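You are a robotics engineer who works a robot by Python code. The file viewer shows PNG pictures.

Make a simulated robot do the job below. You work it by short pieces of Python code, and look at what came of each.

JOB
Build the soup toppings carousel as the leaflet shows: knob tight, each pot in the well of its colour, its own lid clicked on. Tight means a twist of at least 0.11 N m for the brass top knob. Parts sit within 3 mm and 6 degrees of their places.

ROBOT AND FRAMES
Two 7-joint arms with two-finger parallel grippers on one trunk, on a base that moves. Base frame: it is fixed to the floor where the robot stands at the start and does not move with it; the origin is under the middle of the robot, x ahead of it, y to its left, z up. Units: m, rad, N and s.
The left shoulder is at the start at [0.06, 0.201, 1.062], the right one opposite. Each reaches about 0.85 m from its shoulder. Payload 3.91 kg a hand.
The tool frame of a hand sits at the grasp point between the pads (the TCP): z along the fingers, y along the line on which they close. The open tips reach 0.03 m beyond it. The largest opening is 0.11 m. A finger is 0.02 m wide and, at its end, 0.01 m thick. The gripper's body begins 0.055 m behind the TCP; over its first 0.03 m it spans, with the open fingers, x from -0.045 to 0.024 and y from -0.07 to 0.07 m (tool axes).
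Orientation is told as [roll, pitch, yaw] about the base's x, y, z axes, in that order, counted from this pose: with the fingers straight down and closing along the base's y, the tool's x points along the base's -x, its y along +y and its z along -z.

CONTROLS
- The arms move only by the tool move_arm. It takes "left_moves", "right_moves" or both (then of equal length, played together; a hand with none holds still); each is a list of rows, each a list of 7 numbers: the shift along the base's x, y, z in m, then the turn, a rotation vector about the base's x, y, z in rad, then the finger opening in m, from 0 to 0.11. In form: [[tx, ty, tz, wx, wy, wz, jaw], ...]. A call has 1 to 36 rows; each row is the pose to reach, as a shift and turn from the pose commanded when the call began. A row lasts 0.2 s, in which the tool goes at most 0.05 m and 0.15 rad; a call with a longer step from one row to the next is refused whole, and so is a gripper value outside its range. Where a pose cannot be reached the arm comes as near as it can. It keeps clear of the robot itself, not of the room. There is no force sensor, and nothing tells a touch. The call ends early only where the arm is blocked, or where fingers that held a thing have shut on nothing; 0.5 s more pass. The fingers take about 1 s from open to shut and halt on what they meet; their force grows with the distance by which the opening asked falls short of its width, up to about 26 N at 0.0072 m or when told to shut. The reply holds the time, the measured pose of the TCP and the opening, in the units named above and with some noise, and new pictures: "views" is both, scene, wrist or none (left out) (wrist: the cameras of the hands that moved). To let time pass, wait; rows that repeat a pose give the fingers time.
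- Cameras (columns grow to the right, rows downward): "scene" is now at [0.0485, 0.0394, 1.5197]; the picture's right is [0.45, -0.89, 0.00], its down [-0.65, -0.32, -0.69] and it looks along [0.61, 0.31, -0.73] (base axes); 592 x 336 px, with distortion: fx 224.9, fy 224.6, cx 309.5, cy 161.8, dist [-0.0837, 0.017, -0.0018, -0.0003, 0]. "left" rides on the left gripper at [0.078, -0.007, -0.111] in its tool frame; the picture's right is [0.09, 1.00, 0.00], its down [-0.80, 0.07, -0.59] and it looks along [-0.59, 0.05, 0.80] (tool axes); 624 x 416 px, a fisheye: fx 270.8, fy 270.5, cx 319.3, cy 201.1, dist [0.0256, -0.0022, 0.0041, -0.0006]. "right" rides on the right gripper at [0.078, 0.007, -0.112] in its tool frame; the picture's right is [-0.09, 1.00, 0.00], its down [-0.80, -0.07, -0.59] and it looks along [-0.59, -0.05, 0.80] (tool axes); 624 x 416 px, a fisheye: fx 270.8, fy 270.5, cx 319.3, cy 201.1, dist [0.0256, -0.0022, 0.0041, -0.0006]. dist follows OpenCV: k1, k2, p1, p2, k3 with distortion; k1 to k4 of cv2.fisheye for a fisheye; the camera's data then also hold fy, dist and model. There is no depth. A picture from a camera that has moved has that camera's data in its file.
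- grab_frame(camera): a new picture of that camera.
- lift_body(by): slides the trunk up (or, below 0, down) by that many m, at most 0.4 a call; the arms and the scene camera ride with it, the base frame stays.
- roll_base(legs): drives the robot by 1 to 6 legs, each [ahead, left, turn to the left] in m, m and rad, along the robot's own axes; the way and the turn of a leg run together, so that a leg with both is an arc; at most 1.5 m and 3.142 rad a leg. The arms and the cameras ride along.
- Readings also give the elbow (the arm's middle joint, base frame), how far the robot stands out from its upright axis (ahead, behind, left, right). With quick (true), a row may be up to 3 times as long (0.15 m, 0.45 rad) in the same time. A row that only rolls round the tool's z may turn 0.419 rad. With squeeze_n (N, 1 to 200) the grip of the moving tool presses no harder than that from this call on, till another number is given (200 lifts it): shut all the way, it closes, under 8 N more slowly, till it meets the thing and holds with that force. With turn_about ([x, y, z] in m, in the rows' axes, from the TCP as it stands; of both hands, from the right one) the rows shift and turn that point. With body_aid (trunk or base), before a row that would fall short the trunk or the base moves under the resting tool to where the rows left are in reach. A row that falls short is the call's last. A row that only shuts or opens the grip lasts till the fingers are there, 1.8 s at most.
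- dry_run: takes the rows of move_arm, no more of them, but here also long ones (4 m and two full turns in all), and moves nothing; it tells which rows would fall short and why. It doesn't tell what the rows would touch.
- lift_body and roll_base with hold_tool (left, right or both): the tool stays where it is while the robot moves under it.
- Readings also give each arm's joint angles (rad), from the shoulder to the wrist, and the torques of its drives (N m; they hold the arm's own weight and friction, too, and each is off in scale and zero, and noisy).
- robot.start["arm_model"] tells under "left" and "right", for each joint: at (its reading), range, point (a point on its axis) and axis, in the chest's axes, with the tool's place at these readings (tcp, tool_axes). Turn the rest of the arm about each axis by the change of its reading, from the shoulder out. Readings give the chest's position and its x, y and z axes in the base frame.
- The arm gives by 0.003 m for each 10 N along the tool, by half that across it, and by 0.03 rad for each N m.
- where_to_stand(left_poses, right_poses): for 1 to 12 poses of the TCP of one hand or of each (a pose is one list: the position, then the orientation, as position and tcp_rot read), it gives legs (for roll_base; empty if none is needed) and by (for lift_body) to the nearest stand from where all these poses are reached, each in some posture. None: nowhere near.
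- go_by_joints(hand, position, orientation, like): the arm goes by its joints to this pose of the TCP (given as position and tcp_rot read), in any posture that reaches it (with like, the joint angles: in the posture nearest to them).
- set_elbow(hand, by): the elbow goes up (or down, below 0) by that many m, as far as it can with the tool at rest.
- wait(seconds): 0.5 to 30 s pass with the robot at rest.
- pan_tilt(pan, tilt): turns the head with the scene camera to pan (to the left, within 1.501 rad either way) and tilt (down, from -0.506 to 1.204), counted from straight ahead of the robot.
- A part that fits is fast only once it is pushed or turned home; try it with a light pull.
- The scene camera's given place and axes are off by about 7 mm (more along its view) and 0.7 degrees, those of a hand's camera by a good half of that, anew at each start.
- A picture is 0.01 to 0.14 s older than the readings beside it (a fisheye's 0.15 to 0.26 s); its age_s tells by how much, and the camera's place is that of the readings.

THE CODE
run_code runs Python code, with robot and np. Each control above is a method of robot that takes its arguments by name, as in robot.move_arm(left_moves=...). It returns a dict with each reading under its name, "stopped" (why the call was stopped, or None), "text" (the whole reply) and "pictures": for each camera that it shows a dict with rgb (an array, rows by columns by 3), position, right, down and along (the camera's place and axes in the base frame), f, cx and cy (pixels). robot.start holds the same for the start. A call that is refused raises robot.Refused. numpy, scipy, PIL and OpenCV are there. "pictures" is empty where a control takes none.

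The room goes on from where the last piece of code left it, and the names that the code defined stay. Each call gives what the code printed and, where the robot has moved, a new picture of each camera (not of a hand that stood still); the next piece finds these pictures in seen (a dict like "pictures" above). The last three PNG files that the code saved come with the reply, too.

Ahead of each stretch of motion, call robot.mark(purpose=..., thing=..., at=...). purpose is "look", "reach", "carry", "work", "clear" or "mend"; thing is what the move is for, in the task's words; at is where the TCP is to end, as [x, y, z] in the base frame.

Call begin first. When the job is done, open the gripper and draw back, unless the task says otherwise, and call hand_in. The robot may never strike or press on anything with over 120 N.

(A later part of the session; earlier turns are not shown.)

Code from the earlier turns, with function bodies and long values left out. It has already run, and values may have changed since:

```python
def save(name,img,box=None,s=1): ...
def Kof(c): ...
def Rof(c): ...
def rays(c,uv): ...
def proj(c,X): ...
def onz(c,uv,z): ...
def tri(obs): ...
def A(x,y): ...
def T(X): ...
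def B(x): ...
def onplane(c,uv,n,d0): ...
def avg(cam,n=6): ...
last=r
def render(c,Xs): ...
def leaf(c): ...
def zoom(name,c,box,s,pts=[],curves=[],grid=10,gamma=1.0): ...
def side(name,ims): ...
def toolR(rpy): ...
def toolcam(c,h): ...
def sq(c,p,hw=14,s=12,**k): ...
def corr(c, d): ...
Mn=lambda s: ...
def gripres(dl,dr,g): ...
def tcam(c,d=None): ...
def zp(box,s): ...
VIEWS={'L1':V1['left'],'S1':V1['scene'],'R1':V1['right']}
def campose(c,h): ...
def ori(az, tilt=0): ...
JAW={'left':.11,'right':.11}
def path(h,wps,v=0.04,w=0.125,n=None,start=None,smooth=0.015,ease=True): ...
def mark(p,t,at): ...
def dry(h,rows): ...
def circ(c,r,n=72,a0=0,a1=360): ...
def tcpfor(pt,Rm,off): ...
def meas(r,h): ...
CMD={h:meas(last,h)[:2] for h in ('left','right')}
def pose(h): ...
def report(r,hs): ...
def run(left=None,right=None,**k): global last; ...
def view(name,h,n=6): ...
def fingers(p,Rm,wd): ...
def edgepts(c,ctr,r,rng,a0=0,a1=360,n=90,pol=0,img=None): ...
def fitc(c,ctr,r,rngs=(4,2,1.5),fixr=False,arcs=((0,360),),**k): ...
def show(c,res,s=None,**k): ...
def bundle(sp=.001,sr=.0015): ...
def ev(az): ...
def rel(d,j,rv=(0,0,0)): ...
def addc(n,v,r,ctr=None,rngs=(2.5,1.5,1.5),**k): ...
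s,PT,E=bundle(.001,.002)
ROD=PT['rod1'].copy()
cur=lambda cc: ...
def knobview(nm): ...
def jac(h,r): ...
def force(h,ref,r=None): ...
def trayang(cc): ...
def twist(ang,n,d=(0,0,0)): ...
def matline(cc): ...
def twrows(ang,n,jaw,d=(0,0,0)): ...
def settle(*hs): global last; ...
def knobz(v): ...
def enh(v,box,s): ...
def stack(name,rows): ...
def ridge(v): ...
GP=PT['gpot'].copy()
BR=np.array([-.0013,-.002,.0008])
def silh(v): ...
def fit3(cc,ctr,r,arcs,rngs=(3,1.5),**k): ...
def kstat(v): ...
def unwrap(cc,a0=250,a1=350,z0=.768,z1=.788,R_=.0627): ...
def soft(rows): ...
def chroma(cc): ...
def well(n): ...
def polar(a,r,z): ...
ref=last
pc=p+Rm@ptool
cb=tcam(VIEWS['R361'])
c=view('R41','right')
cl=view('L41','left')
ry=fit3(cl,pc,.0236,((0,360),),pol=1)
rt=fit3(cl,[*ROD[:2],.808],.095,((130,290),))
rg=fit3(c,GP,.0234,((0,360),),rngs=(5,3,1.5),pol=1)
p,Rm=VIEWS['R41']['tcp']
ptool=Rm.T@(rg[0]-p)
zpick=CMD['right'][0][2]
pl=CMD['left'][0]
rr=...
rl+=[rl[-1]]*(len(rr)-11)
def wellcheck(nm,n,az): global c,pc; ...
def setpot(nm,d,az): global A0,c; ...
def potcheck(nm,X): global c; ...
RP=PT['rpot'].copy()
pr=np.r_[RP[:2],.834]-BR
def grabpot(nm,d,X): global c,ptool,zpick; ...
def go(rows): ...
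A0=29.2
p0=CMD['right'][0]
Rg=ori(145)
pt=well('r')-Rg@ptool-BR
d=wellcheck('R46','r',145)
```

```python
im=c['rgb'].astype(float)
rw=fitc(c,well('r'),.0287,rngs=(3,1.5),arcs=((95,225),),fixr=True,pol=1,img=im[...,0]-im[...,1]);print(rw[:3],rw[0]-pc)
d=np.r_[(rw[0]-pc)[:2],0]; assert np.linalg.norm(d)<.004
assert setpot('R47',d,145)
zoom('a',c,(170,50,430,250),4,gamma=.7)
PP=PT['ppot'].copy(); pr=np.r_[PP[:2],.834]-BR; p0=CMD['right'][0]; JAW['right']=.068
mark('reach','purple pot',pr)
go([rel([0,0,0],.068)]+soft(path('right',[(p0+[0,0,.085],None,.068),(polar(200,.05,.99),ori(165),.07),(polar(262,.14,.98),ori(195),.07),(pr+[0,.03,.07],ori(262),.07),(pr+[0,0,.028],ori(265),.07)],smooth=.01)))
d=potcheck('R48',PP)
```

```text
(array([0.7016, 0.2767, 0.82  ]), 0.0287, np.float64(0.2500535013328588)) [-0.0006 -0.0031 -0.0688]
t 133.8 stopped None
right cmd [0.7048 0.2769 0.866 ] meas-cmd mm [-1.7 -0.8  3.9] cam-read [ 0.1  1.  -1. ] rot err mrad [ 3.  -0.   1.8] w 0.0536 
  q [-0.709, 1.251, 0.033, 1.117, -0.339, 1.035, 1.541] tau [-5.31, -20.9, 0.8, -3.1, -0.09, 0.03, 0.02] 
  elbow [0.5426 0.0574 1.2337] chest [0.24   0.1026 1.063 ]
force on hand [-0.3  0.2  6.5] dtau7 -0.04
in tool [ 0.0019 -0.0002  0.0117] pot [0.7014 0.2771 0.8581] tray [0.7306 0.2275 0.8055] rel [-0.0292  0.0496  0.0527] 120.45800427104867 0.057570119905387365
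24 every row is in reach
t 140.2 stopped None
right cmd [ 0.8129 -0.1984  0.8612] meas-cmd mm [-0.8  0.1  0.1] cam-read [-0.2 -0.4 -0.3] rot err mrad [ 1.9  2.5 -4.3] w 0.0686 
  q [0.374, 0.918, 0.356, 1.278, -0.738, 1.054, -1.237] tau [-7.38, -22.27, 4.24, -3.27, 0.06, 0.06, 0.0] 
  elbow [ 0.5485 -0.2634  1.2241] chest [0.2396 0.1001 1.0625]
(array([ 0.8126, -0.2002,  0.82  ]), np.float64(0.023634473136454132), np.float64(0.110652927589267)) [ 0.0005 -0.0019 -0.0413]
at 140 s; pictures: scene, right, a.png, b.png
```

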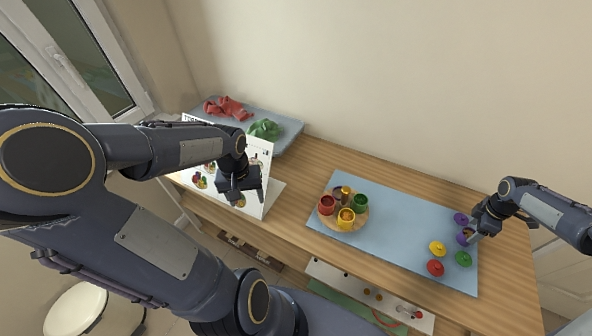

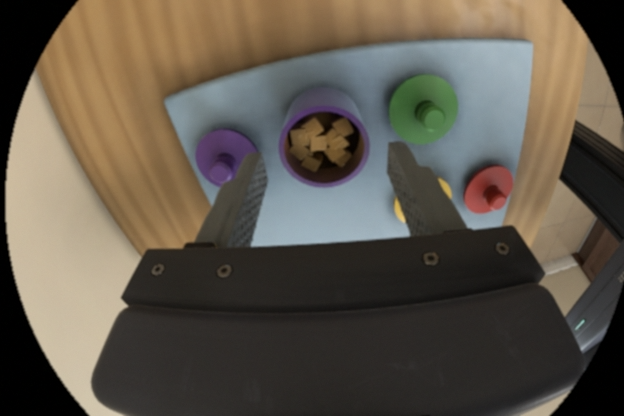

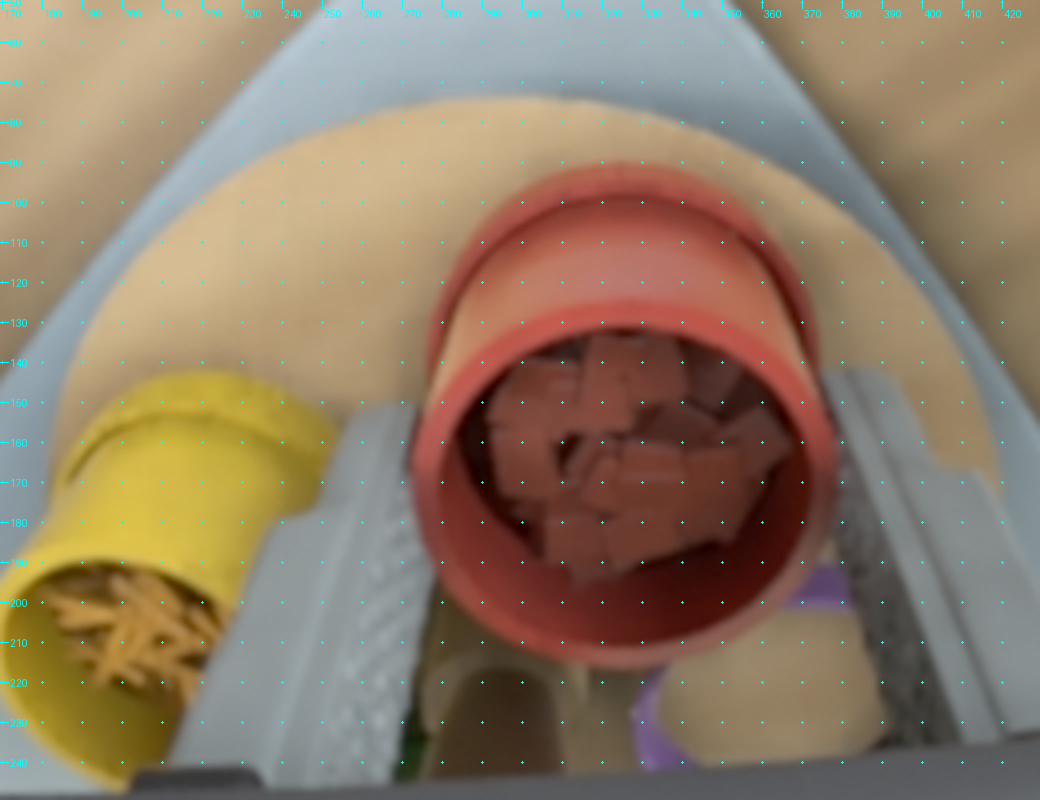

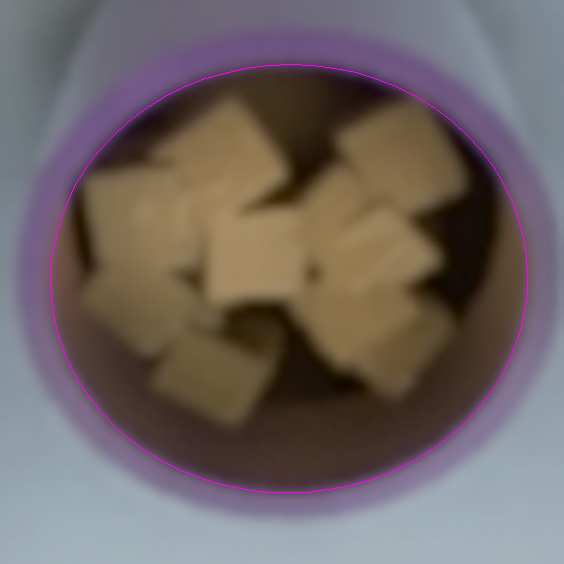

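```python
grabpot('R49',d,PP); A0=29.8
p0=CMD['right'][0];Rg=ori(367)
pt=well('p')-Rg@ptool-BR+[0,-.001,0]; pt[2]=zpick+.036+.032
mark('carry','purple pot',pt-[0,0,.034])
go(soft(path('right',[(p0+[0,0,.05],ori(267),0),(p0+[0,.06,.105],ori(283),0),(polar(305,.135,.952),ori(338),0),(polar(345,.085,.952),ori(357),0),(pt+[.004,-.004,.035],Rg,0),(pt,Rg,0)],v=.035,smooth=.01)))
d=wellcheck('R50','p',367)
im=c['rgb'].astype(float)
rw=fitc(c,well('p'),.0287,rngs=(3,1.5),arcs=((-65,75),),fixr=True,pol=1,img=im[...,2]-im[...,1]);print(rw[:3],rw[0]-pc)
show(c,rw,8,gamma=.7).save('b.png')
```

```text
t 142.0 stopped None
right cmd [ 0.8133 -0.1999  0.8349] meas-cmd mm [-1.2 -1.2  0.6] cam-read [ 0.3 -0.6 -0.6] rot err mrad [ 1.7  6.8 -2.3] w 0.053 
  q [0.394, 0.97, 0.363, 1.265, -0.773, 1.025, -1.23] tau [-6.24, -22.45, 3.41, -3.14, -0.01, 0.05, 0.01] 
  elbow [ 0.5541 -0.2683  1.2045] chest [0.2396 0.1001 1.062 ]
[ 0.0005 -0.0001  0.014 ]
20 every row is in reach
t 147.0 stopped None
right cmd [0.782  0.2581 0.9029] meas-cmd mm [-0.5 -1.2  0.4] cam-read [ 2.5 -0.8 -0.6] rot err mrad [-1.3 -4.3  1.8] w 0.053 
  q [-0.401, 1.401, 0.668, 0.789, -0.963, 1.405, -2.293] tau [-7.36, -26.76, 4.06, -2.89, -0.01, -0.04, 0.07] 
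  elbow [0.6036 0.0019 1.1609] chest [0.2401 0.1022 1.0619]
pot in tool [ 0.0005 -0.0001  0.0141]
tray (array([0.7305, 0.2271, 0.808 ]), 0.095, np.float64(0.13611886919980914))
well (array([0.7807, 0.2579, 0.82  ]), 0.0287, np.float64(0.202182667773801)) pot [0.7821 0.2569 0.8892] d [-0.0014  0.001  -0.0692]
(array([0.7796, 0.256 , 0.82  ]), 0.0287, np.float64(0.24100273894783625)) [-0.0024 -0.0009 -0.0692]
at 147 s; pictures: scene, right, a.png, b.png
```

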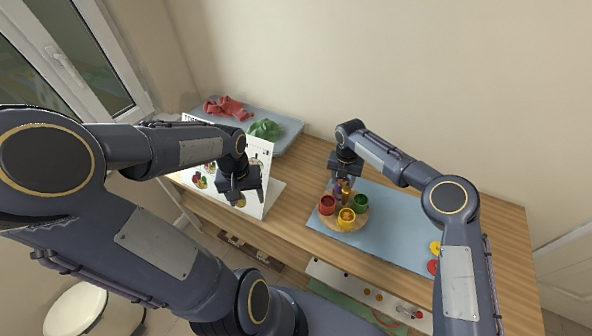

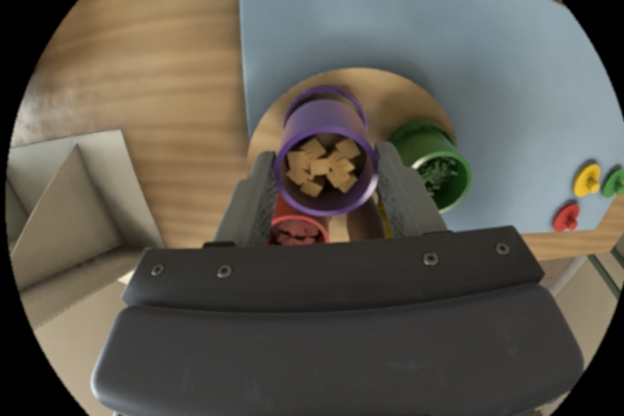

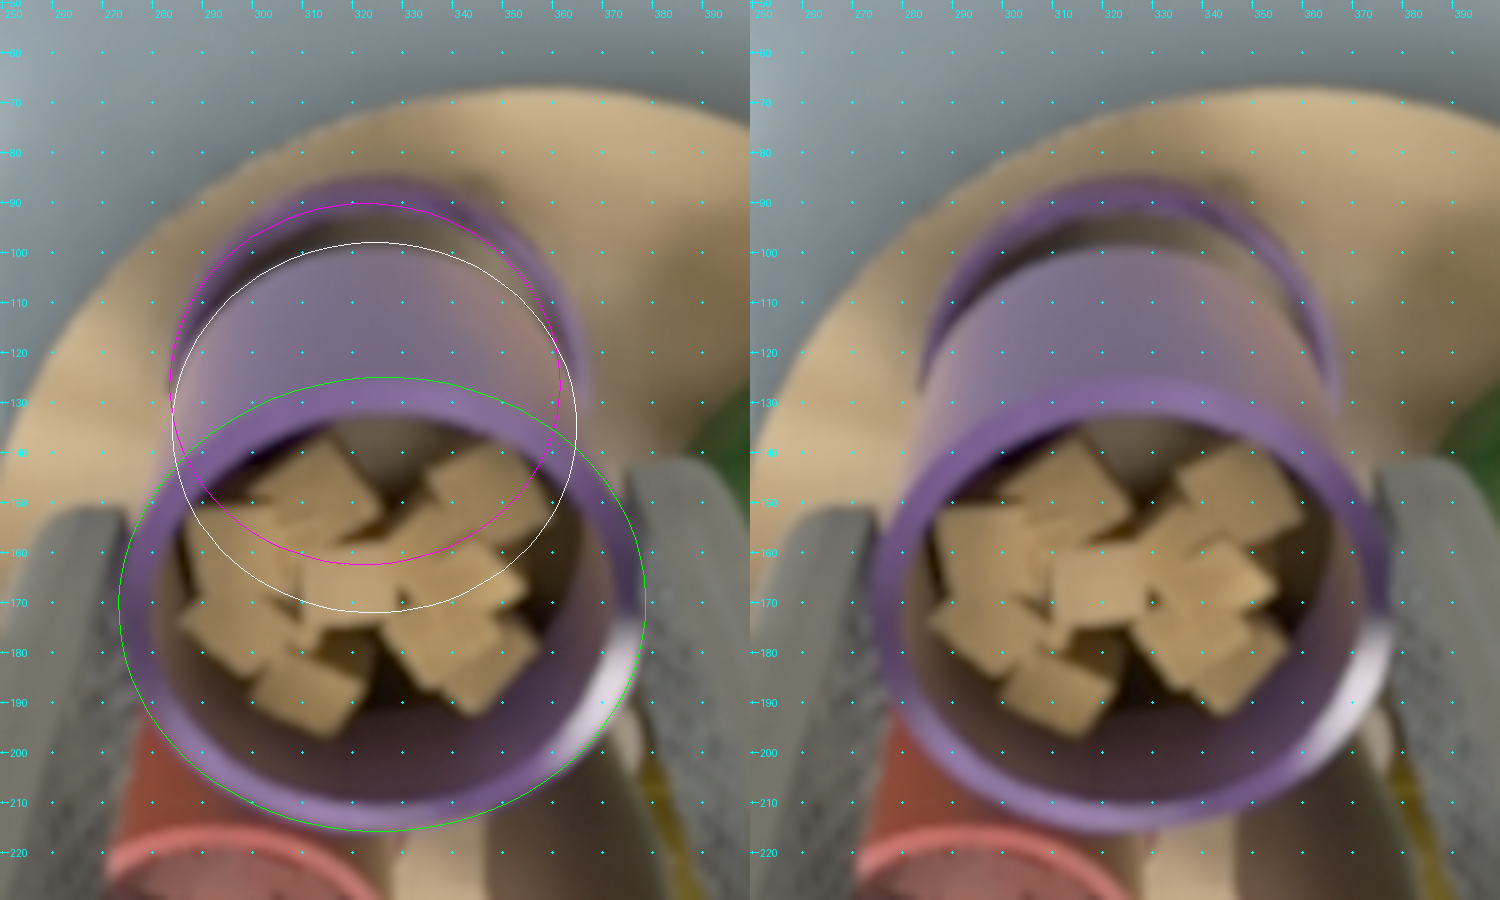

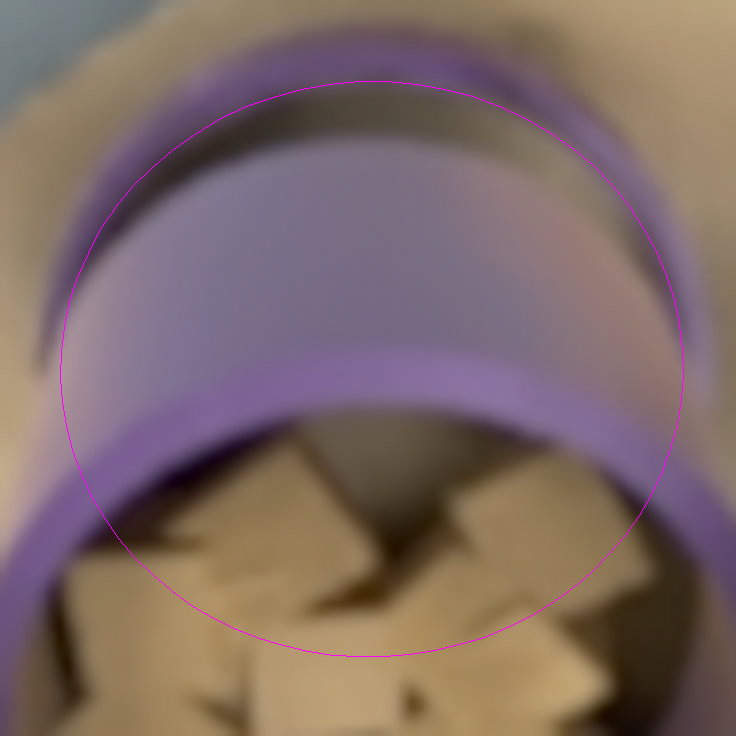

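```python
assert setpot('R51',np.array([-.0018,-.0009,0]),367)
im1=zoom(None,c,(220,50,480,250),3,gamma=.7)
PL=PT['plid'].copy(); pr=np.r_[PL[:2],.815]-BR; p0=CMD['right'][0]; JAW['right']=.068
mark('reach','purple lid',pr)
go([rel([0,0,0],.068)]+soft(path('right',[(p0+[0,0,.06],None,.068),(polar(350,.08,.975),ori(355),.06),(polar(305,.15,.96),ori(340),.05),(pr+[-.005,.03,.07],ori(292),.04),(pr+[0,0,.028],ori(290),.04)],smooth=.01)))
c=view('R52','right');cl=view('L52','left');cs=view('S52','scene')
side('a',[im1,zoom(None,cl,(20,40,180,200),5)])
def lidcur(cc,X): return [proj(cc,circ([X[0],X[1],z],r_)) for z,r_ in ((.798,.008),(.783,.008),(.779,.028),(.776,.028))]
ims=[]
for v,n in (('R52','plid'),('R3','ylid'),('R48','rlid'),('R50','ylid'),('L1','ylid'),('R44','ylid')):
    cc=tcam(VIEWS[v]);C=proj(cc,circ([*PT[n][:2],.783],.028));hw=int(np.ptp(C,axis=0).max()*.62)
    ims.append(sq(cc,C.mean(0),hw,max(1,250//hw),curves=lidcur(cc,PT[n]),gamma=.7).resize((500,500)))
stack('b',[ims[:3],ims[3:]])
```

```text
t 148.3 stopped None
right cmd [0.7802 0.2572 0.8681] meas-cmd mm [-0.6 -2.   3.6] cam-read [ 0.7  0.9 -0.6] rot err mrad [-4.2 -4.2  1.1] w 0.053 
  q [-0.386, 1.443, 0.646, 0.81, -0.976, 1.347, -2.281] tau [-6.97, -22.29, 2.8, -2.24, -0.02, -0.21, 0.06] 
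  elbow [0.6085 0.0019 1.1449] chest [0.2398 0.1021 1.0621]
force on hand [-0.7 -1.   7.5] dtau7 -0.01
in tool [ 0.0005 -0.0001  0.0141] pot [0.7802 0.2552 0.8576] tray [0.7307 0.2268 0.8071] rel [0.0495 0.0284 0.0506] 29.86989293008447 0.05704122205465628
19 every row is in reach
t 153.1 stopped None
right cmd [ 0.8901 -0.1829  0.8422] meas-cmd mm [-0.4 -3.8  0.1] cam-read [ 1.1 -0.6 -1.5] rot err mrad [-4.5  4.3 -3.8] w 0.0414 
  q [0.307, 1.192, 0.459, 0.813, -0.829, 1.253, -1.751] tau [-8.29, -26.66, 3.59, -3.01, 0.05, 0.01, -0.01] 
  elbow [ 0.5977 -0.2344  1.1473] chest [0.24   0.1002 1.0634]
at 153 s; pictures: scene, right, a.png, b.png
```

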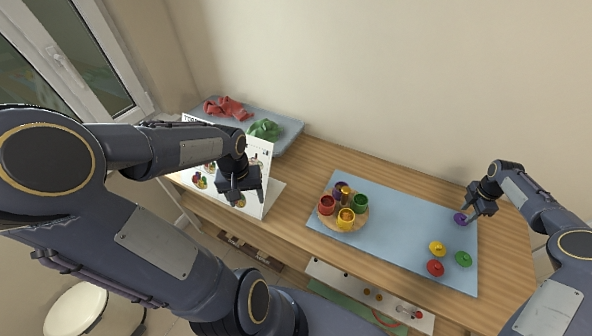

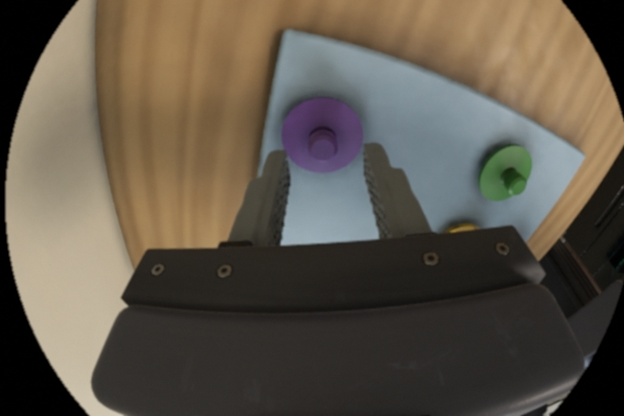

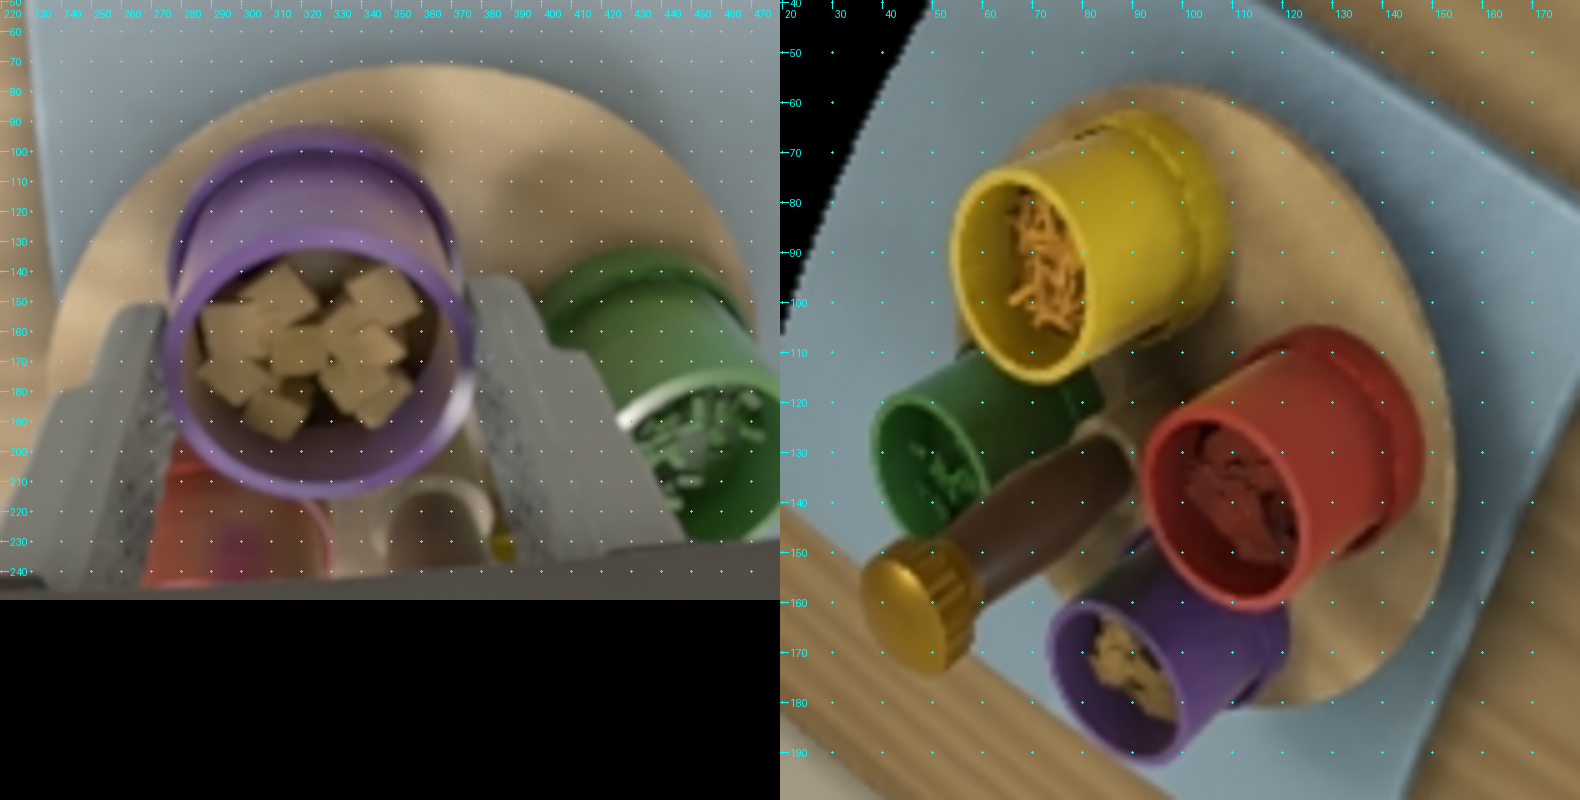

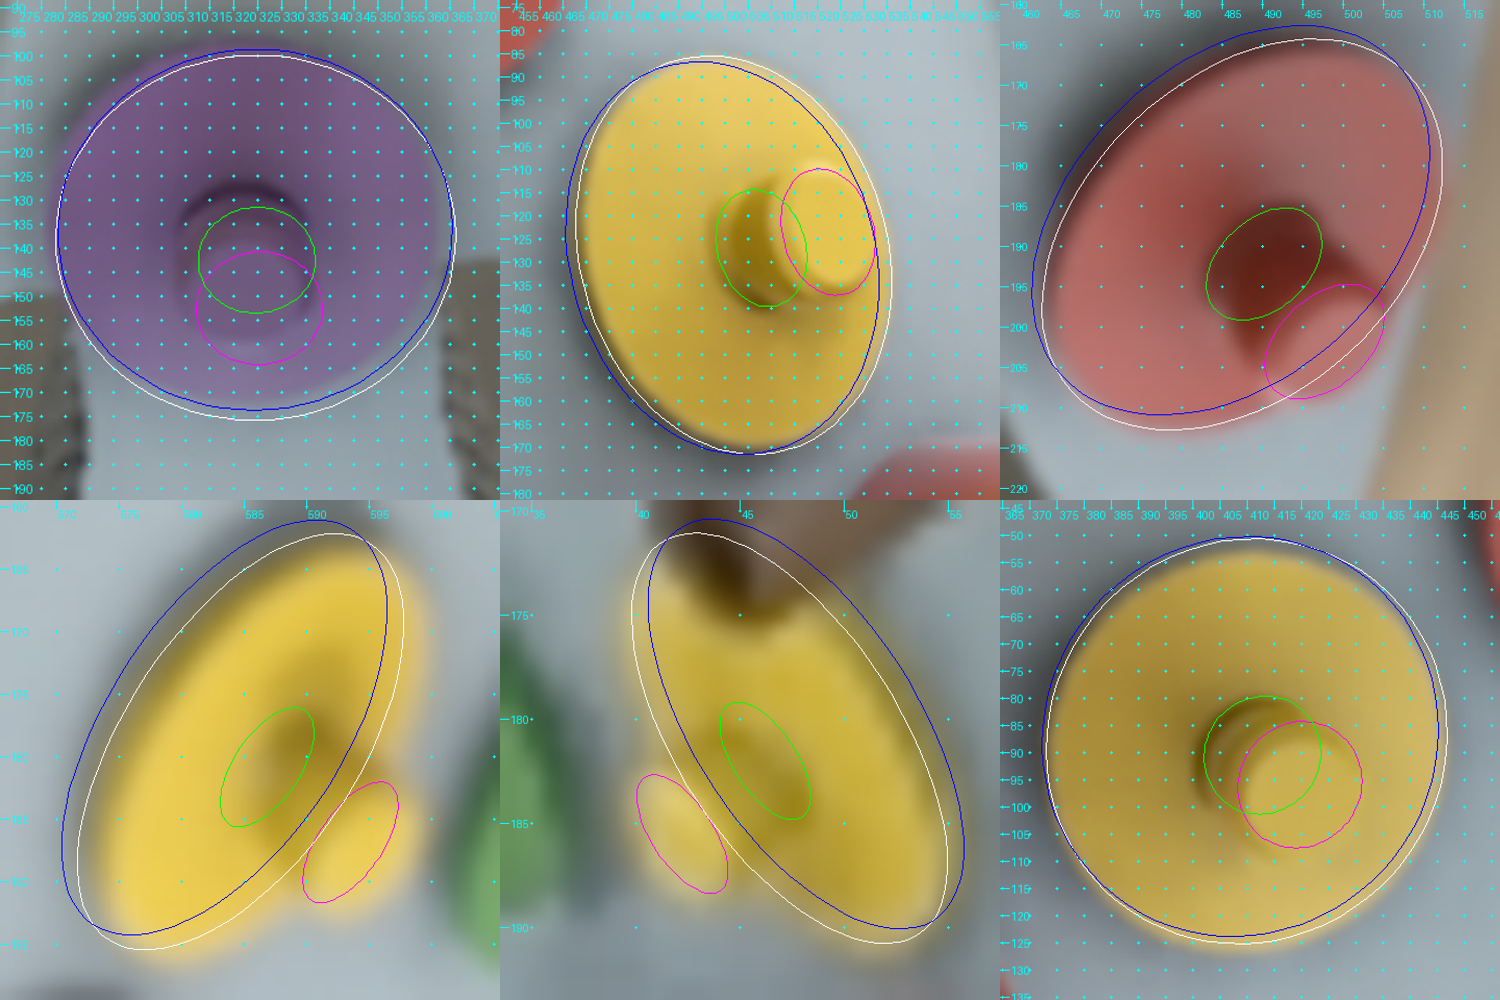

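```python
def chan(cc,n):
    im=cc['rgb'].astype(float); r,g,b=im[...,0],im[...,1],im[...,2]
    return {'p':(r+b)/2-g,'g':g-(r+b)/2,'r':r-(g+b)/2,'y':(r+g)/2-b}[n]
def lidcheck(nm,n,new=True):
    global c
    c=view(nm,'right') if new else tcam(VIEWS[nm]);X=PT[n+'lid'];rl=fitc(c,[X[0],X[1],.7795],.027,rngs=(6,3,1.5),pol=-1,img=chan(c,n));p,Rm=VIEWS[nm]['tcp'];print(rl[:3],rl[0]-p); show(c,rl,6,gamma=.7).save('b.png')
    return rl[0]-p
d=lidcheck('R52','p',False)
for v,n in (('R44','y'),('R44','p'),('R48','g'),('R33','p'),('R361','p'),('R3','y'),('R3','r')):
    cc=tcam(VIEWS[v]);X=PT[n+'lid'];print(v,n,fitc(cc,[X[0],X[1],.7795],.027,rngs=(6,3,1.5),pol=-1,img=chan(cc,n))[:3])
def grablid(nm,n,d,az):
    global ltool,zpick,c
    ref=last; d=np.r_[d[:2],d[2]+.0365]
    run(right=[rel(d*f,j) for f,j in ((.3,.04),(.7,.036),(1,.032),(1,0))],squeeze_n=200);force('right',ref)
    c=view(nm,'right');p,Rm=VIEWS[nm]['tcp'];X=PT[n+'lid']
    rl=fit3(c,[X[0],X[1],.7795],.0272,((az-70,az+70),(az+165,az+195)),rngs=(6,3,1.5),pol=-1,img=chan(c,n));ltool=Rm.T@(rl[0]-p);print('lid in tool',ltool,rl[0],rl[2])
    show(c,rl,7,gamma=.7).save('a.png')
    zpick=CMD['right'][0][2]; assert .013<last['right_width']<.021
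grablid('R53','p',d,290)
```

```text
(array([ 0.8913, -0.1871,  0.7795]), np.float64(0.027331428994181912), np.float64(0.13457191097317325)) [ 0.0017 -0.0003 -0.0628]
R44 y (array([ 0.736 , -0.115 ,  0.7795]), np.float64(0.02751264794564703), np.float64(0.10305303706498076))
R44 p (array([ 0.8939, -0.1861,  0.7795]), np.float64(0.027474136611338927), np.float64(0.20462216588068746))
R48 g (array([ 0.7368, -0.2011,  0.7795]), np.float64(0.027475196887030425), np.float64(0.18004285647255533))
R33 p (array([ 0.891 , -0.1881,  0.7795]), np.float64(0.02705631189189153), np.float64(0.1294186241942481))
R361 p (array([ 0.8926, -0.1874,  0.7795]), np.float64(0.02744471782823589), np.float64(0.11978098321422219))
R3 y (array([ 0.7349, -0.1159,  0.7795]), np.float64(0.027207270846030255), np.float64(0.10710838345198741))
R3 r (array([ 0.6669, -0.117 ,  0.7795]), np.float64(0.027211321014600987), np.float64(0.13963959707328713))
t 155.4 stopped None
right cmd [ 0.8917 -0.1832  0.8159] meas-cmd mm [-1.3 -2.9 -0.1] cam-read [0.5 0.2 0.6] rot err mrad [-2.5  3.6 -3.6] w 0.0167 
  q [0.314, 1.239, 0.445, 0.798, -0.836, 1.211, -1.752] tau [-8.02, -24.68, 3.02, -2.66, 0.13, 0.02, 0.02] 
  elbow [ 0.5984 -0.2335  1.1374] chest [0.24   0.1001 1.0634]
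force on hand [-0.1 -0.2  3.1] dtau7 0.03
lid in tool [ 0.0014 -0.0001  0.0345] [ 0.8908 -0.1875  0.7812] 0.32100895420583825
at 155 s; pictures: scene, right, b.png, a.png
```

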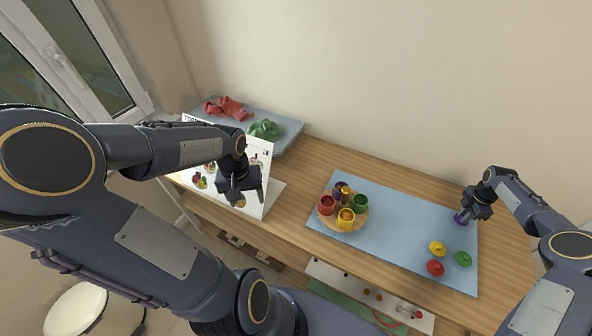

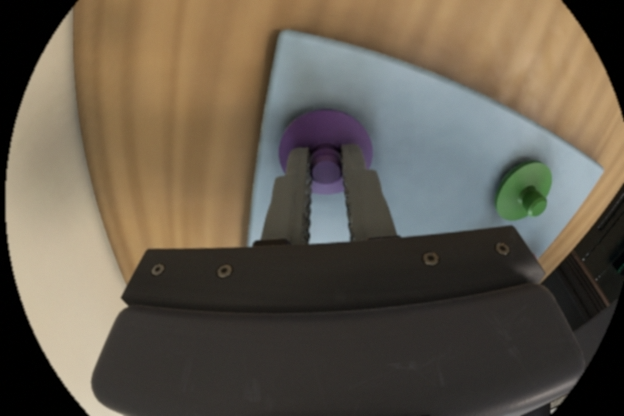

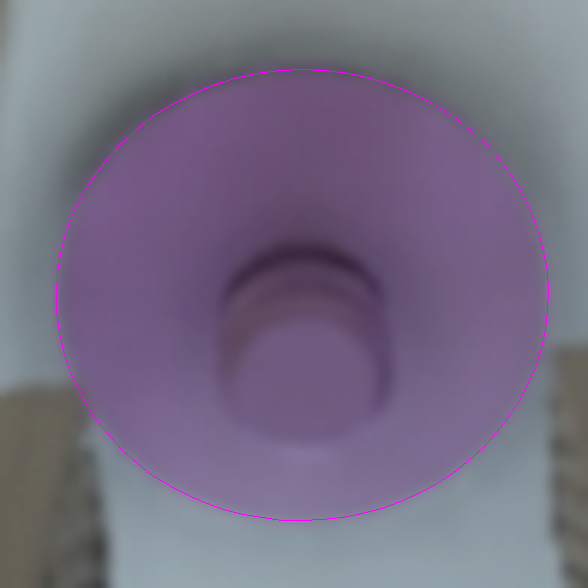

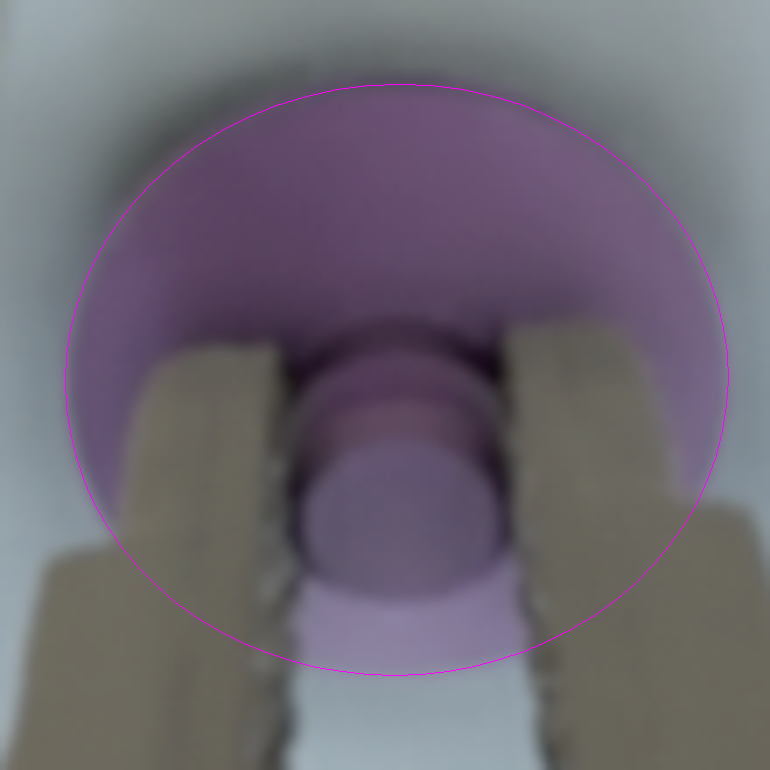

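```python
def potpos(n): return np.r_[well(n)[:2]+[-.0003,-.001],.857]
def lidover(nm,n,az):
    global c,lc,ltool
    c=view(nm,'right');p,Rm=VIEWS[nm]['tcp'];lc=p+Rm@ltool
    rt=fitc(c,[*ROD[:2],.807],.095,arcs=((az-80,az+80),),fixr=True);print('tray',rt[:3])
    ri=fitc(c,potpos(n),.0235,rngs=(3,1.5),arcs=((az-50,az+50),),fixr=True,pol=1);print('inner',ri[:3],'lid',lc,'d',ri[0]-lc,'model d',potpos(n)-lc)
    side('a',[zoom(None,c,(260,60,390,210),6,curves=[proj(c,circ(ri[0],.0235)),proj(c,circ(lc,.0272)),proj(c,circ(ri[0],.027))],gamma=.6,grid=0),zoom(None,c,(260,60,390,210),6,gamma=.6)])
    cl=view('L'+nm[1:],'left');zoom('b',cl,(10,50,150,210),6,gamma=.7,curves=[proj(cl,circ(potpos(k),.027)) for k in 'pryg']+[proj(cl,circ(lc,.0272))])
    return np.r_[(ri[0]-lc)[:2],0]
p0=CMD['right'][0];Rg=ori(295)
pt=potpos('p')-Rg@ltool-BR; pt[2]=.925
mark('carry','purple lid',pt-[0,0,.03])
go(soft(path('right',[(p0+[0,0,.04],None,0),(p0+[-.02,.06,.10],None,0),(polar(305,.135,.94),Rg,0),(polar(345,.08,.94),Rg,0),(pt+[.002,-.003,.012],Rg,0),(pt,Rg,0)],v=.04,smooth=.01)))
d=lidover('R54','p',295)
```

```text
17 every row is in reach
t 159.3 stopped None
right cmd [0.7816 0.2594 0.925 ] meas-cmd mm [ 0.2 -0.7  1.3] cam-read [-0.3  0.4 -0. ] rot err mrad [ 3.7  1.2 -3.2] w 0.0165 
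  q [-0.469, 1.346, 0.508, 0.759, -0.782, 1.401, -1.089] tau [-7.43, -25.45, 3.35, -3.85, 0.11, 0.08, 0.01] 
  elbow [0.5896 0.0123 1.1828] chest [0.2394 0.102  1.0613]
tray (array([0.7312, 0.2281, 0.807 ]), 0.095, np.float64(0.2620457082756006))
inner (array([0.7813, 0.2573, 0.857 ]), 0.0235, np.float64(0.2689581583825849)) lid [0.7824 0.2577 0.8918] d [-0.0011 -0.0004 -0.0348] model d [-0.0015 -0.0015 -0.0348]
at 159 s; pictures: scene, right, a.png, b.png
```

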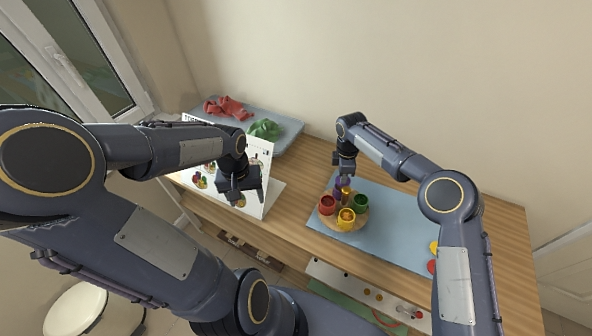

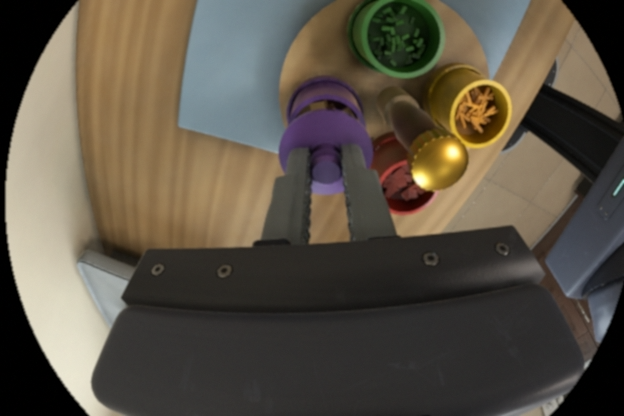

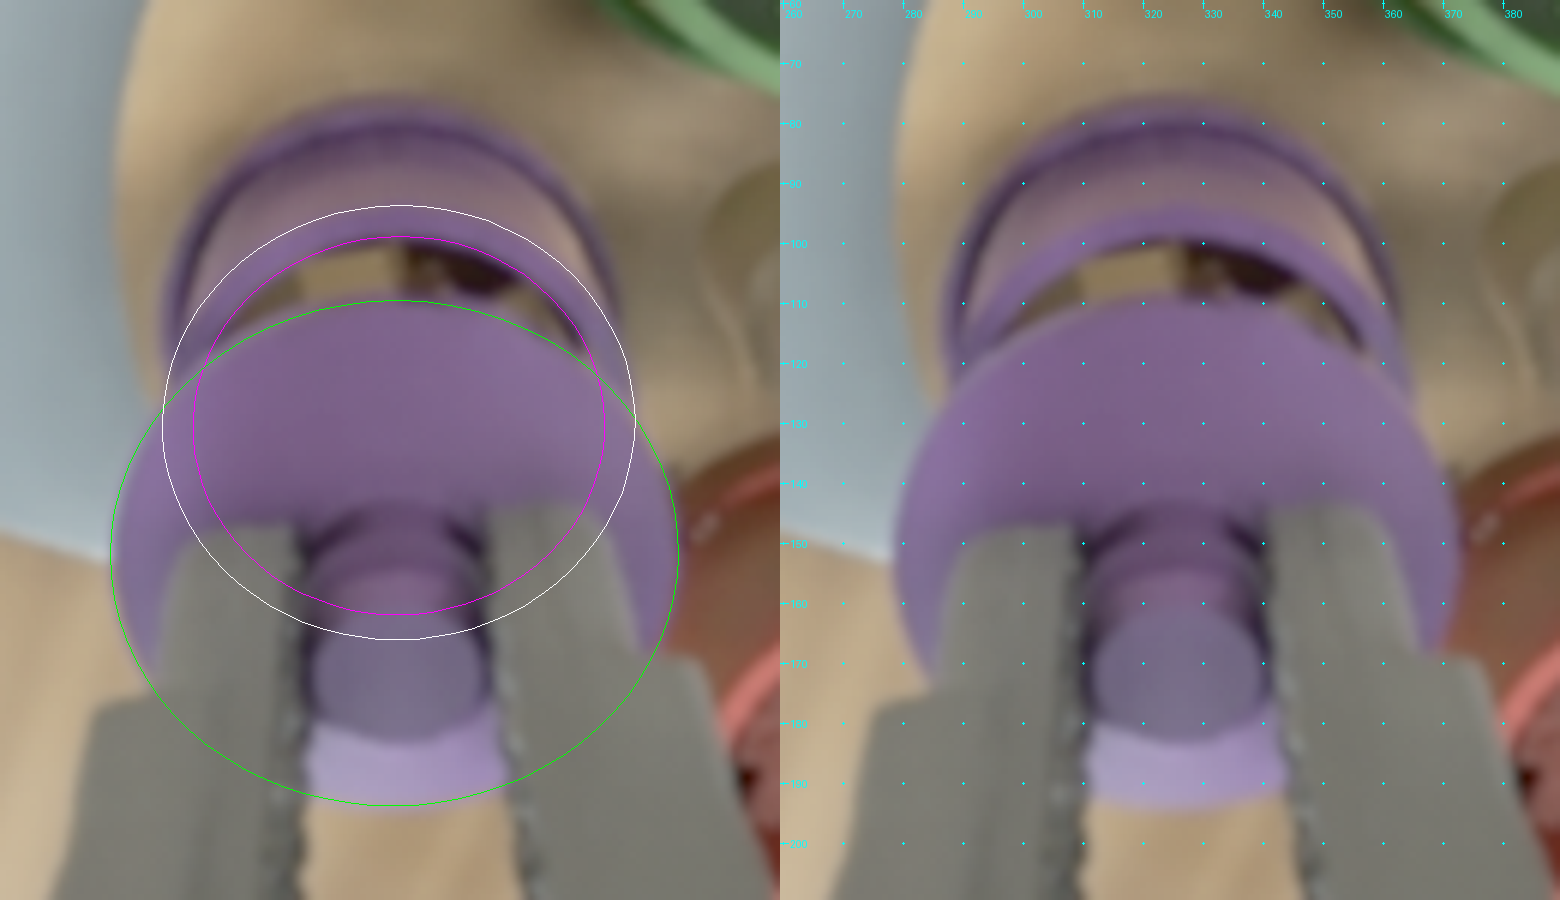

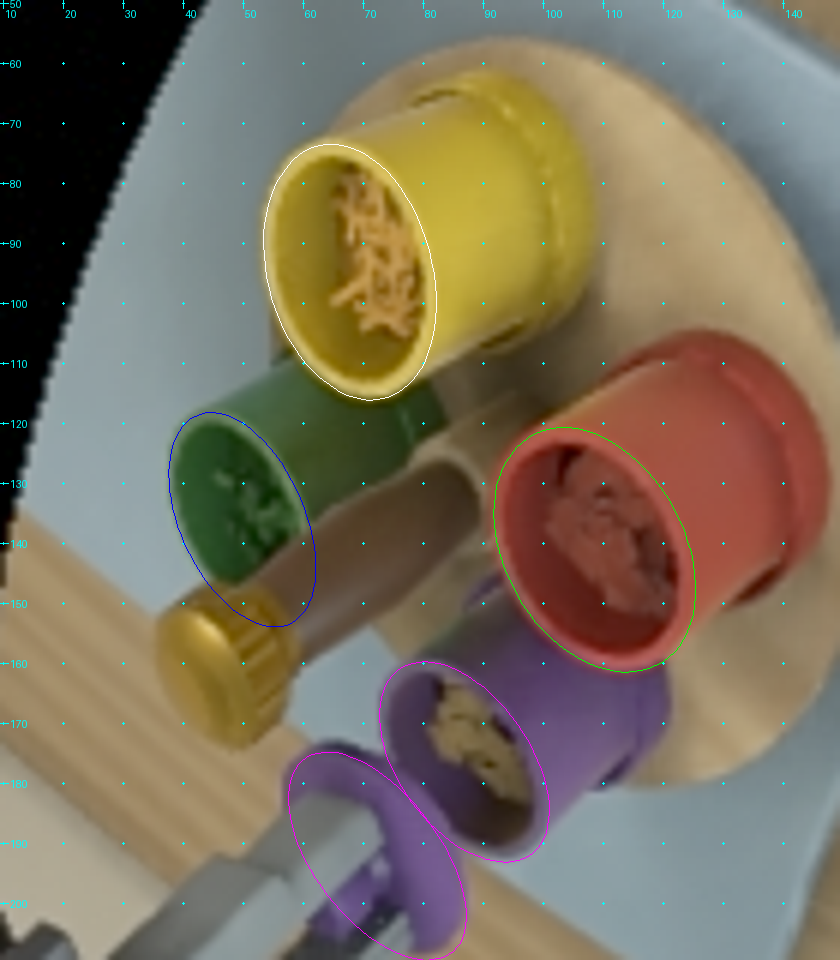

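```python
def lidstate(nm,n,az):
    c=view(nm,'right');cl=view('L'+nm[1:],'left');p,Rm=VIEWS[nm]['tcp']
    F=force('right',ref)
    out=[]
    for k in 'pryg':
        if k in OPEN and k!=n:
            uv=proj(c,potpos(k))[0]
            if 20<uv[1]<150 and abs(uv[0]-325)>70:
                x=fit3(c,potpos(k),.0234,((0,360),),pol=1); out.append((k,round((p[2]-x[0][2])*1e3,1),round(x[2],2)))
    print(nm,'tcp z',round(p[2],4),'above other rims',out)
    uv=proj(cl,potpos(n))[0]; uv=LUV.setdefault(n,uv)
    return [zoom(None,c,(260,80,390,210),3,gamma=.6),sq(cl,uv,28,7,gamma=.6).crop((0,0,390,390))]
OPEN=set('pryg');LUV={}
ref=last; d=np.array([-.0011,-.0007,0])
run(right=[rel(d+[0,0,-z],0) for z in (.007,.016,.023,.028,.032)])
IM=[lidstate('R55','p',295)]
mark('work','purple lid',CMD['right'][0]-[0,0,.002])
run(right=[rel([0,0,-z],0) for z in (.003,.005,.0055)])
IM.append(lidstate('R56','p',295))
stack('a',[[i[0] for i in IM],[i[1] for i in IM]])
```

```text
t 160.5 stopped None
right cmd [0.7805 0.2587 0.893 ] meas-cmd mm [-1.7 -1.8  2.4] cam-read [ 1.6 -0.8 -0.1] rot err mrad [ 2.4 -3.7 -3.8] w 0.0165 
  q [-0.452, 1.372, 0.49, 0.808, -0.792, 1.328, -1.068] tau [-6.59, -23.48, 2.66, -2.24, 0.36, 0.53, 0.02] 
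  elbow [0.5962 0.0125 1.1743] chest [0.2395 0.1021 1.0614]
force on hand [2.2 1.4 3.3] dtau7 0.01
R55 tcp z 0.8954 above other rims [('y', np.float64(41.3), np.float64(0.11)), ('g', np.float64(40.7), np.float64(0.09))]
t 161.3 stopped None
right cmd [0.7805 0.2587 0.8875] meas-cmd mm [ 0.4 -1.2  6.5] cam-read [-0.9  0.1 -1.4] rot err mrad [ 0.  -0.4 -3.2] w 0.0166 
  q [-0.456, 1.384, 0.489, 0.784, -0.791, 1.339, -1.077] tau [-4.87, -17.15, 1.62, -0.95, 0.22, 0.07, 0.07] 
  elbow [0.593  0.0138 1.1718] chest [0.2388 0.1019 1.0614]
force on hand [ 0.2 -0.4 14.2] dtau7 0.06
R56 tcp z 0.894 above other rims [('y', np.float64(35.6), np.float64(0.13)), ('g', np.float64(36.2), np.float64(0.1))]
at 161 s; pictures: scene, right, a.png
```

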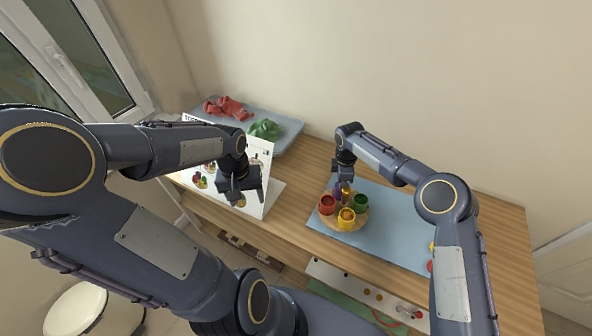

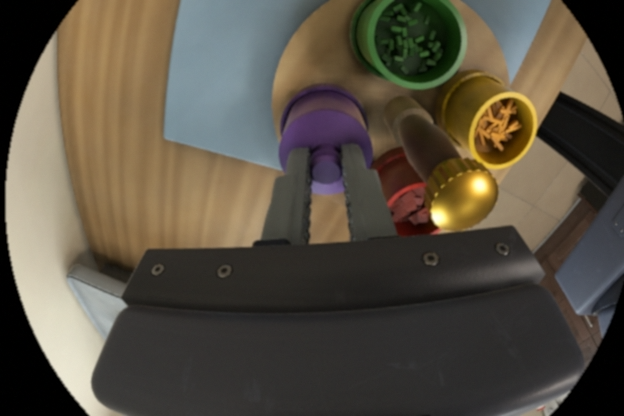

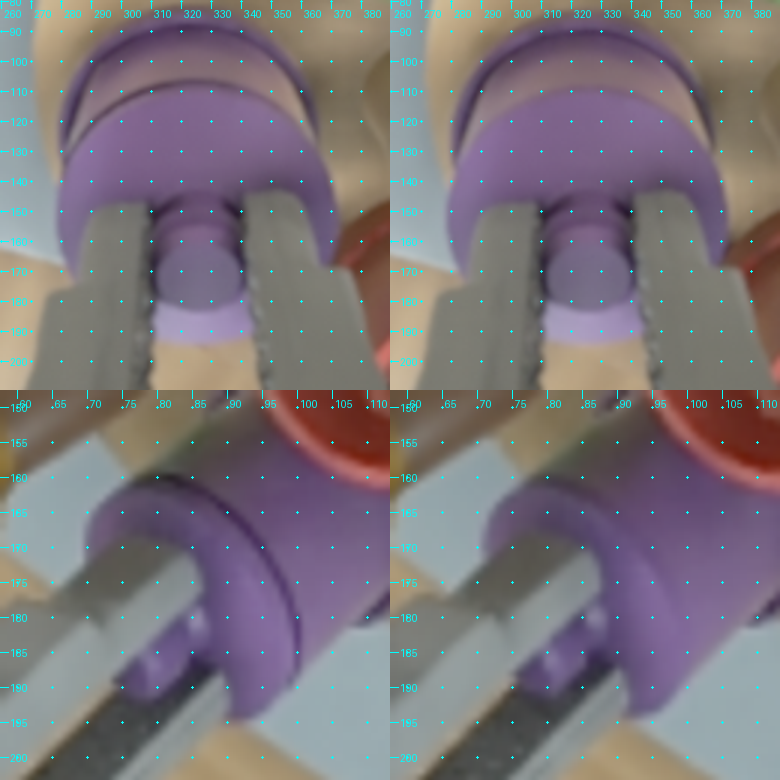

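```python
run(right=[rel([0,0,-z],0) for z in (.003,.004)])
IM.append(lidstate('R57','p',295))
run(right=[rel([0,0,z],0) for z in (.007,.012,.0135)])
IM.append(lidstate('R58','p',295))
stack('a',[[i[0] for i in IM],[i[1] for i in IM]])
```

```text
t 161.8 stopped None
right cmd [0.7805 0.2587 0.8835] meas-cmd mm [ 1.  -1.1 10.4] cam-read [-0.1 -0.1 -1.1] rot err mrad [ 2.4 -1.6 -4.1] w 0.0166 
  q [-0.456, 1.386, 0.489, 0.782, -0.791, 1.337, -1.079] tau [-4.23, -13.31, 0.62, -0.58, 0.16, -0.05, 0.03] 
  elbow [0.597  0.0152 1.1709] chest [0.2373 0.102  1.0617]
force on hand [-0.8 -1.  20.3] dtau7 0.02
R57 tcp z 0.8939 above other rims [('y', np.float64(34.2), np.float64(0.2)), ('g', np.float64(35.5), np.float64(0.08))]
t 162.9 stopped None
right cmd [0.7805 0.2587 0.897 ] meas-cmd mm [-1.9 -1.   1.3] cam-read [ 0.  -1.5 -0. ] rot err mrad [ 4.2 -3.1 -3.5] w 0.0166 
  q [-0.456, 1.37, 0.487, 0.803, -0.789, 1.333, -1.07] tau [-7.49, -26.27, 3.93, -2.97, 0.28, 0.28, -0.05] 
  elbow [0.5919 0.0119 1.1754] chest [0.2406 0.1026 1.0626]
force on hand [ 1.7  0.4 -1.2] dtau7 -0.06
R58 tcp z 0.8983 above other rims [('y', np.float64(38.8), np.float64(0.1)), ('g', np.float64(38.6), np.float64(0.06))]
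at 163 s; pictures: scene, right, a.png
```

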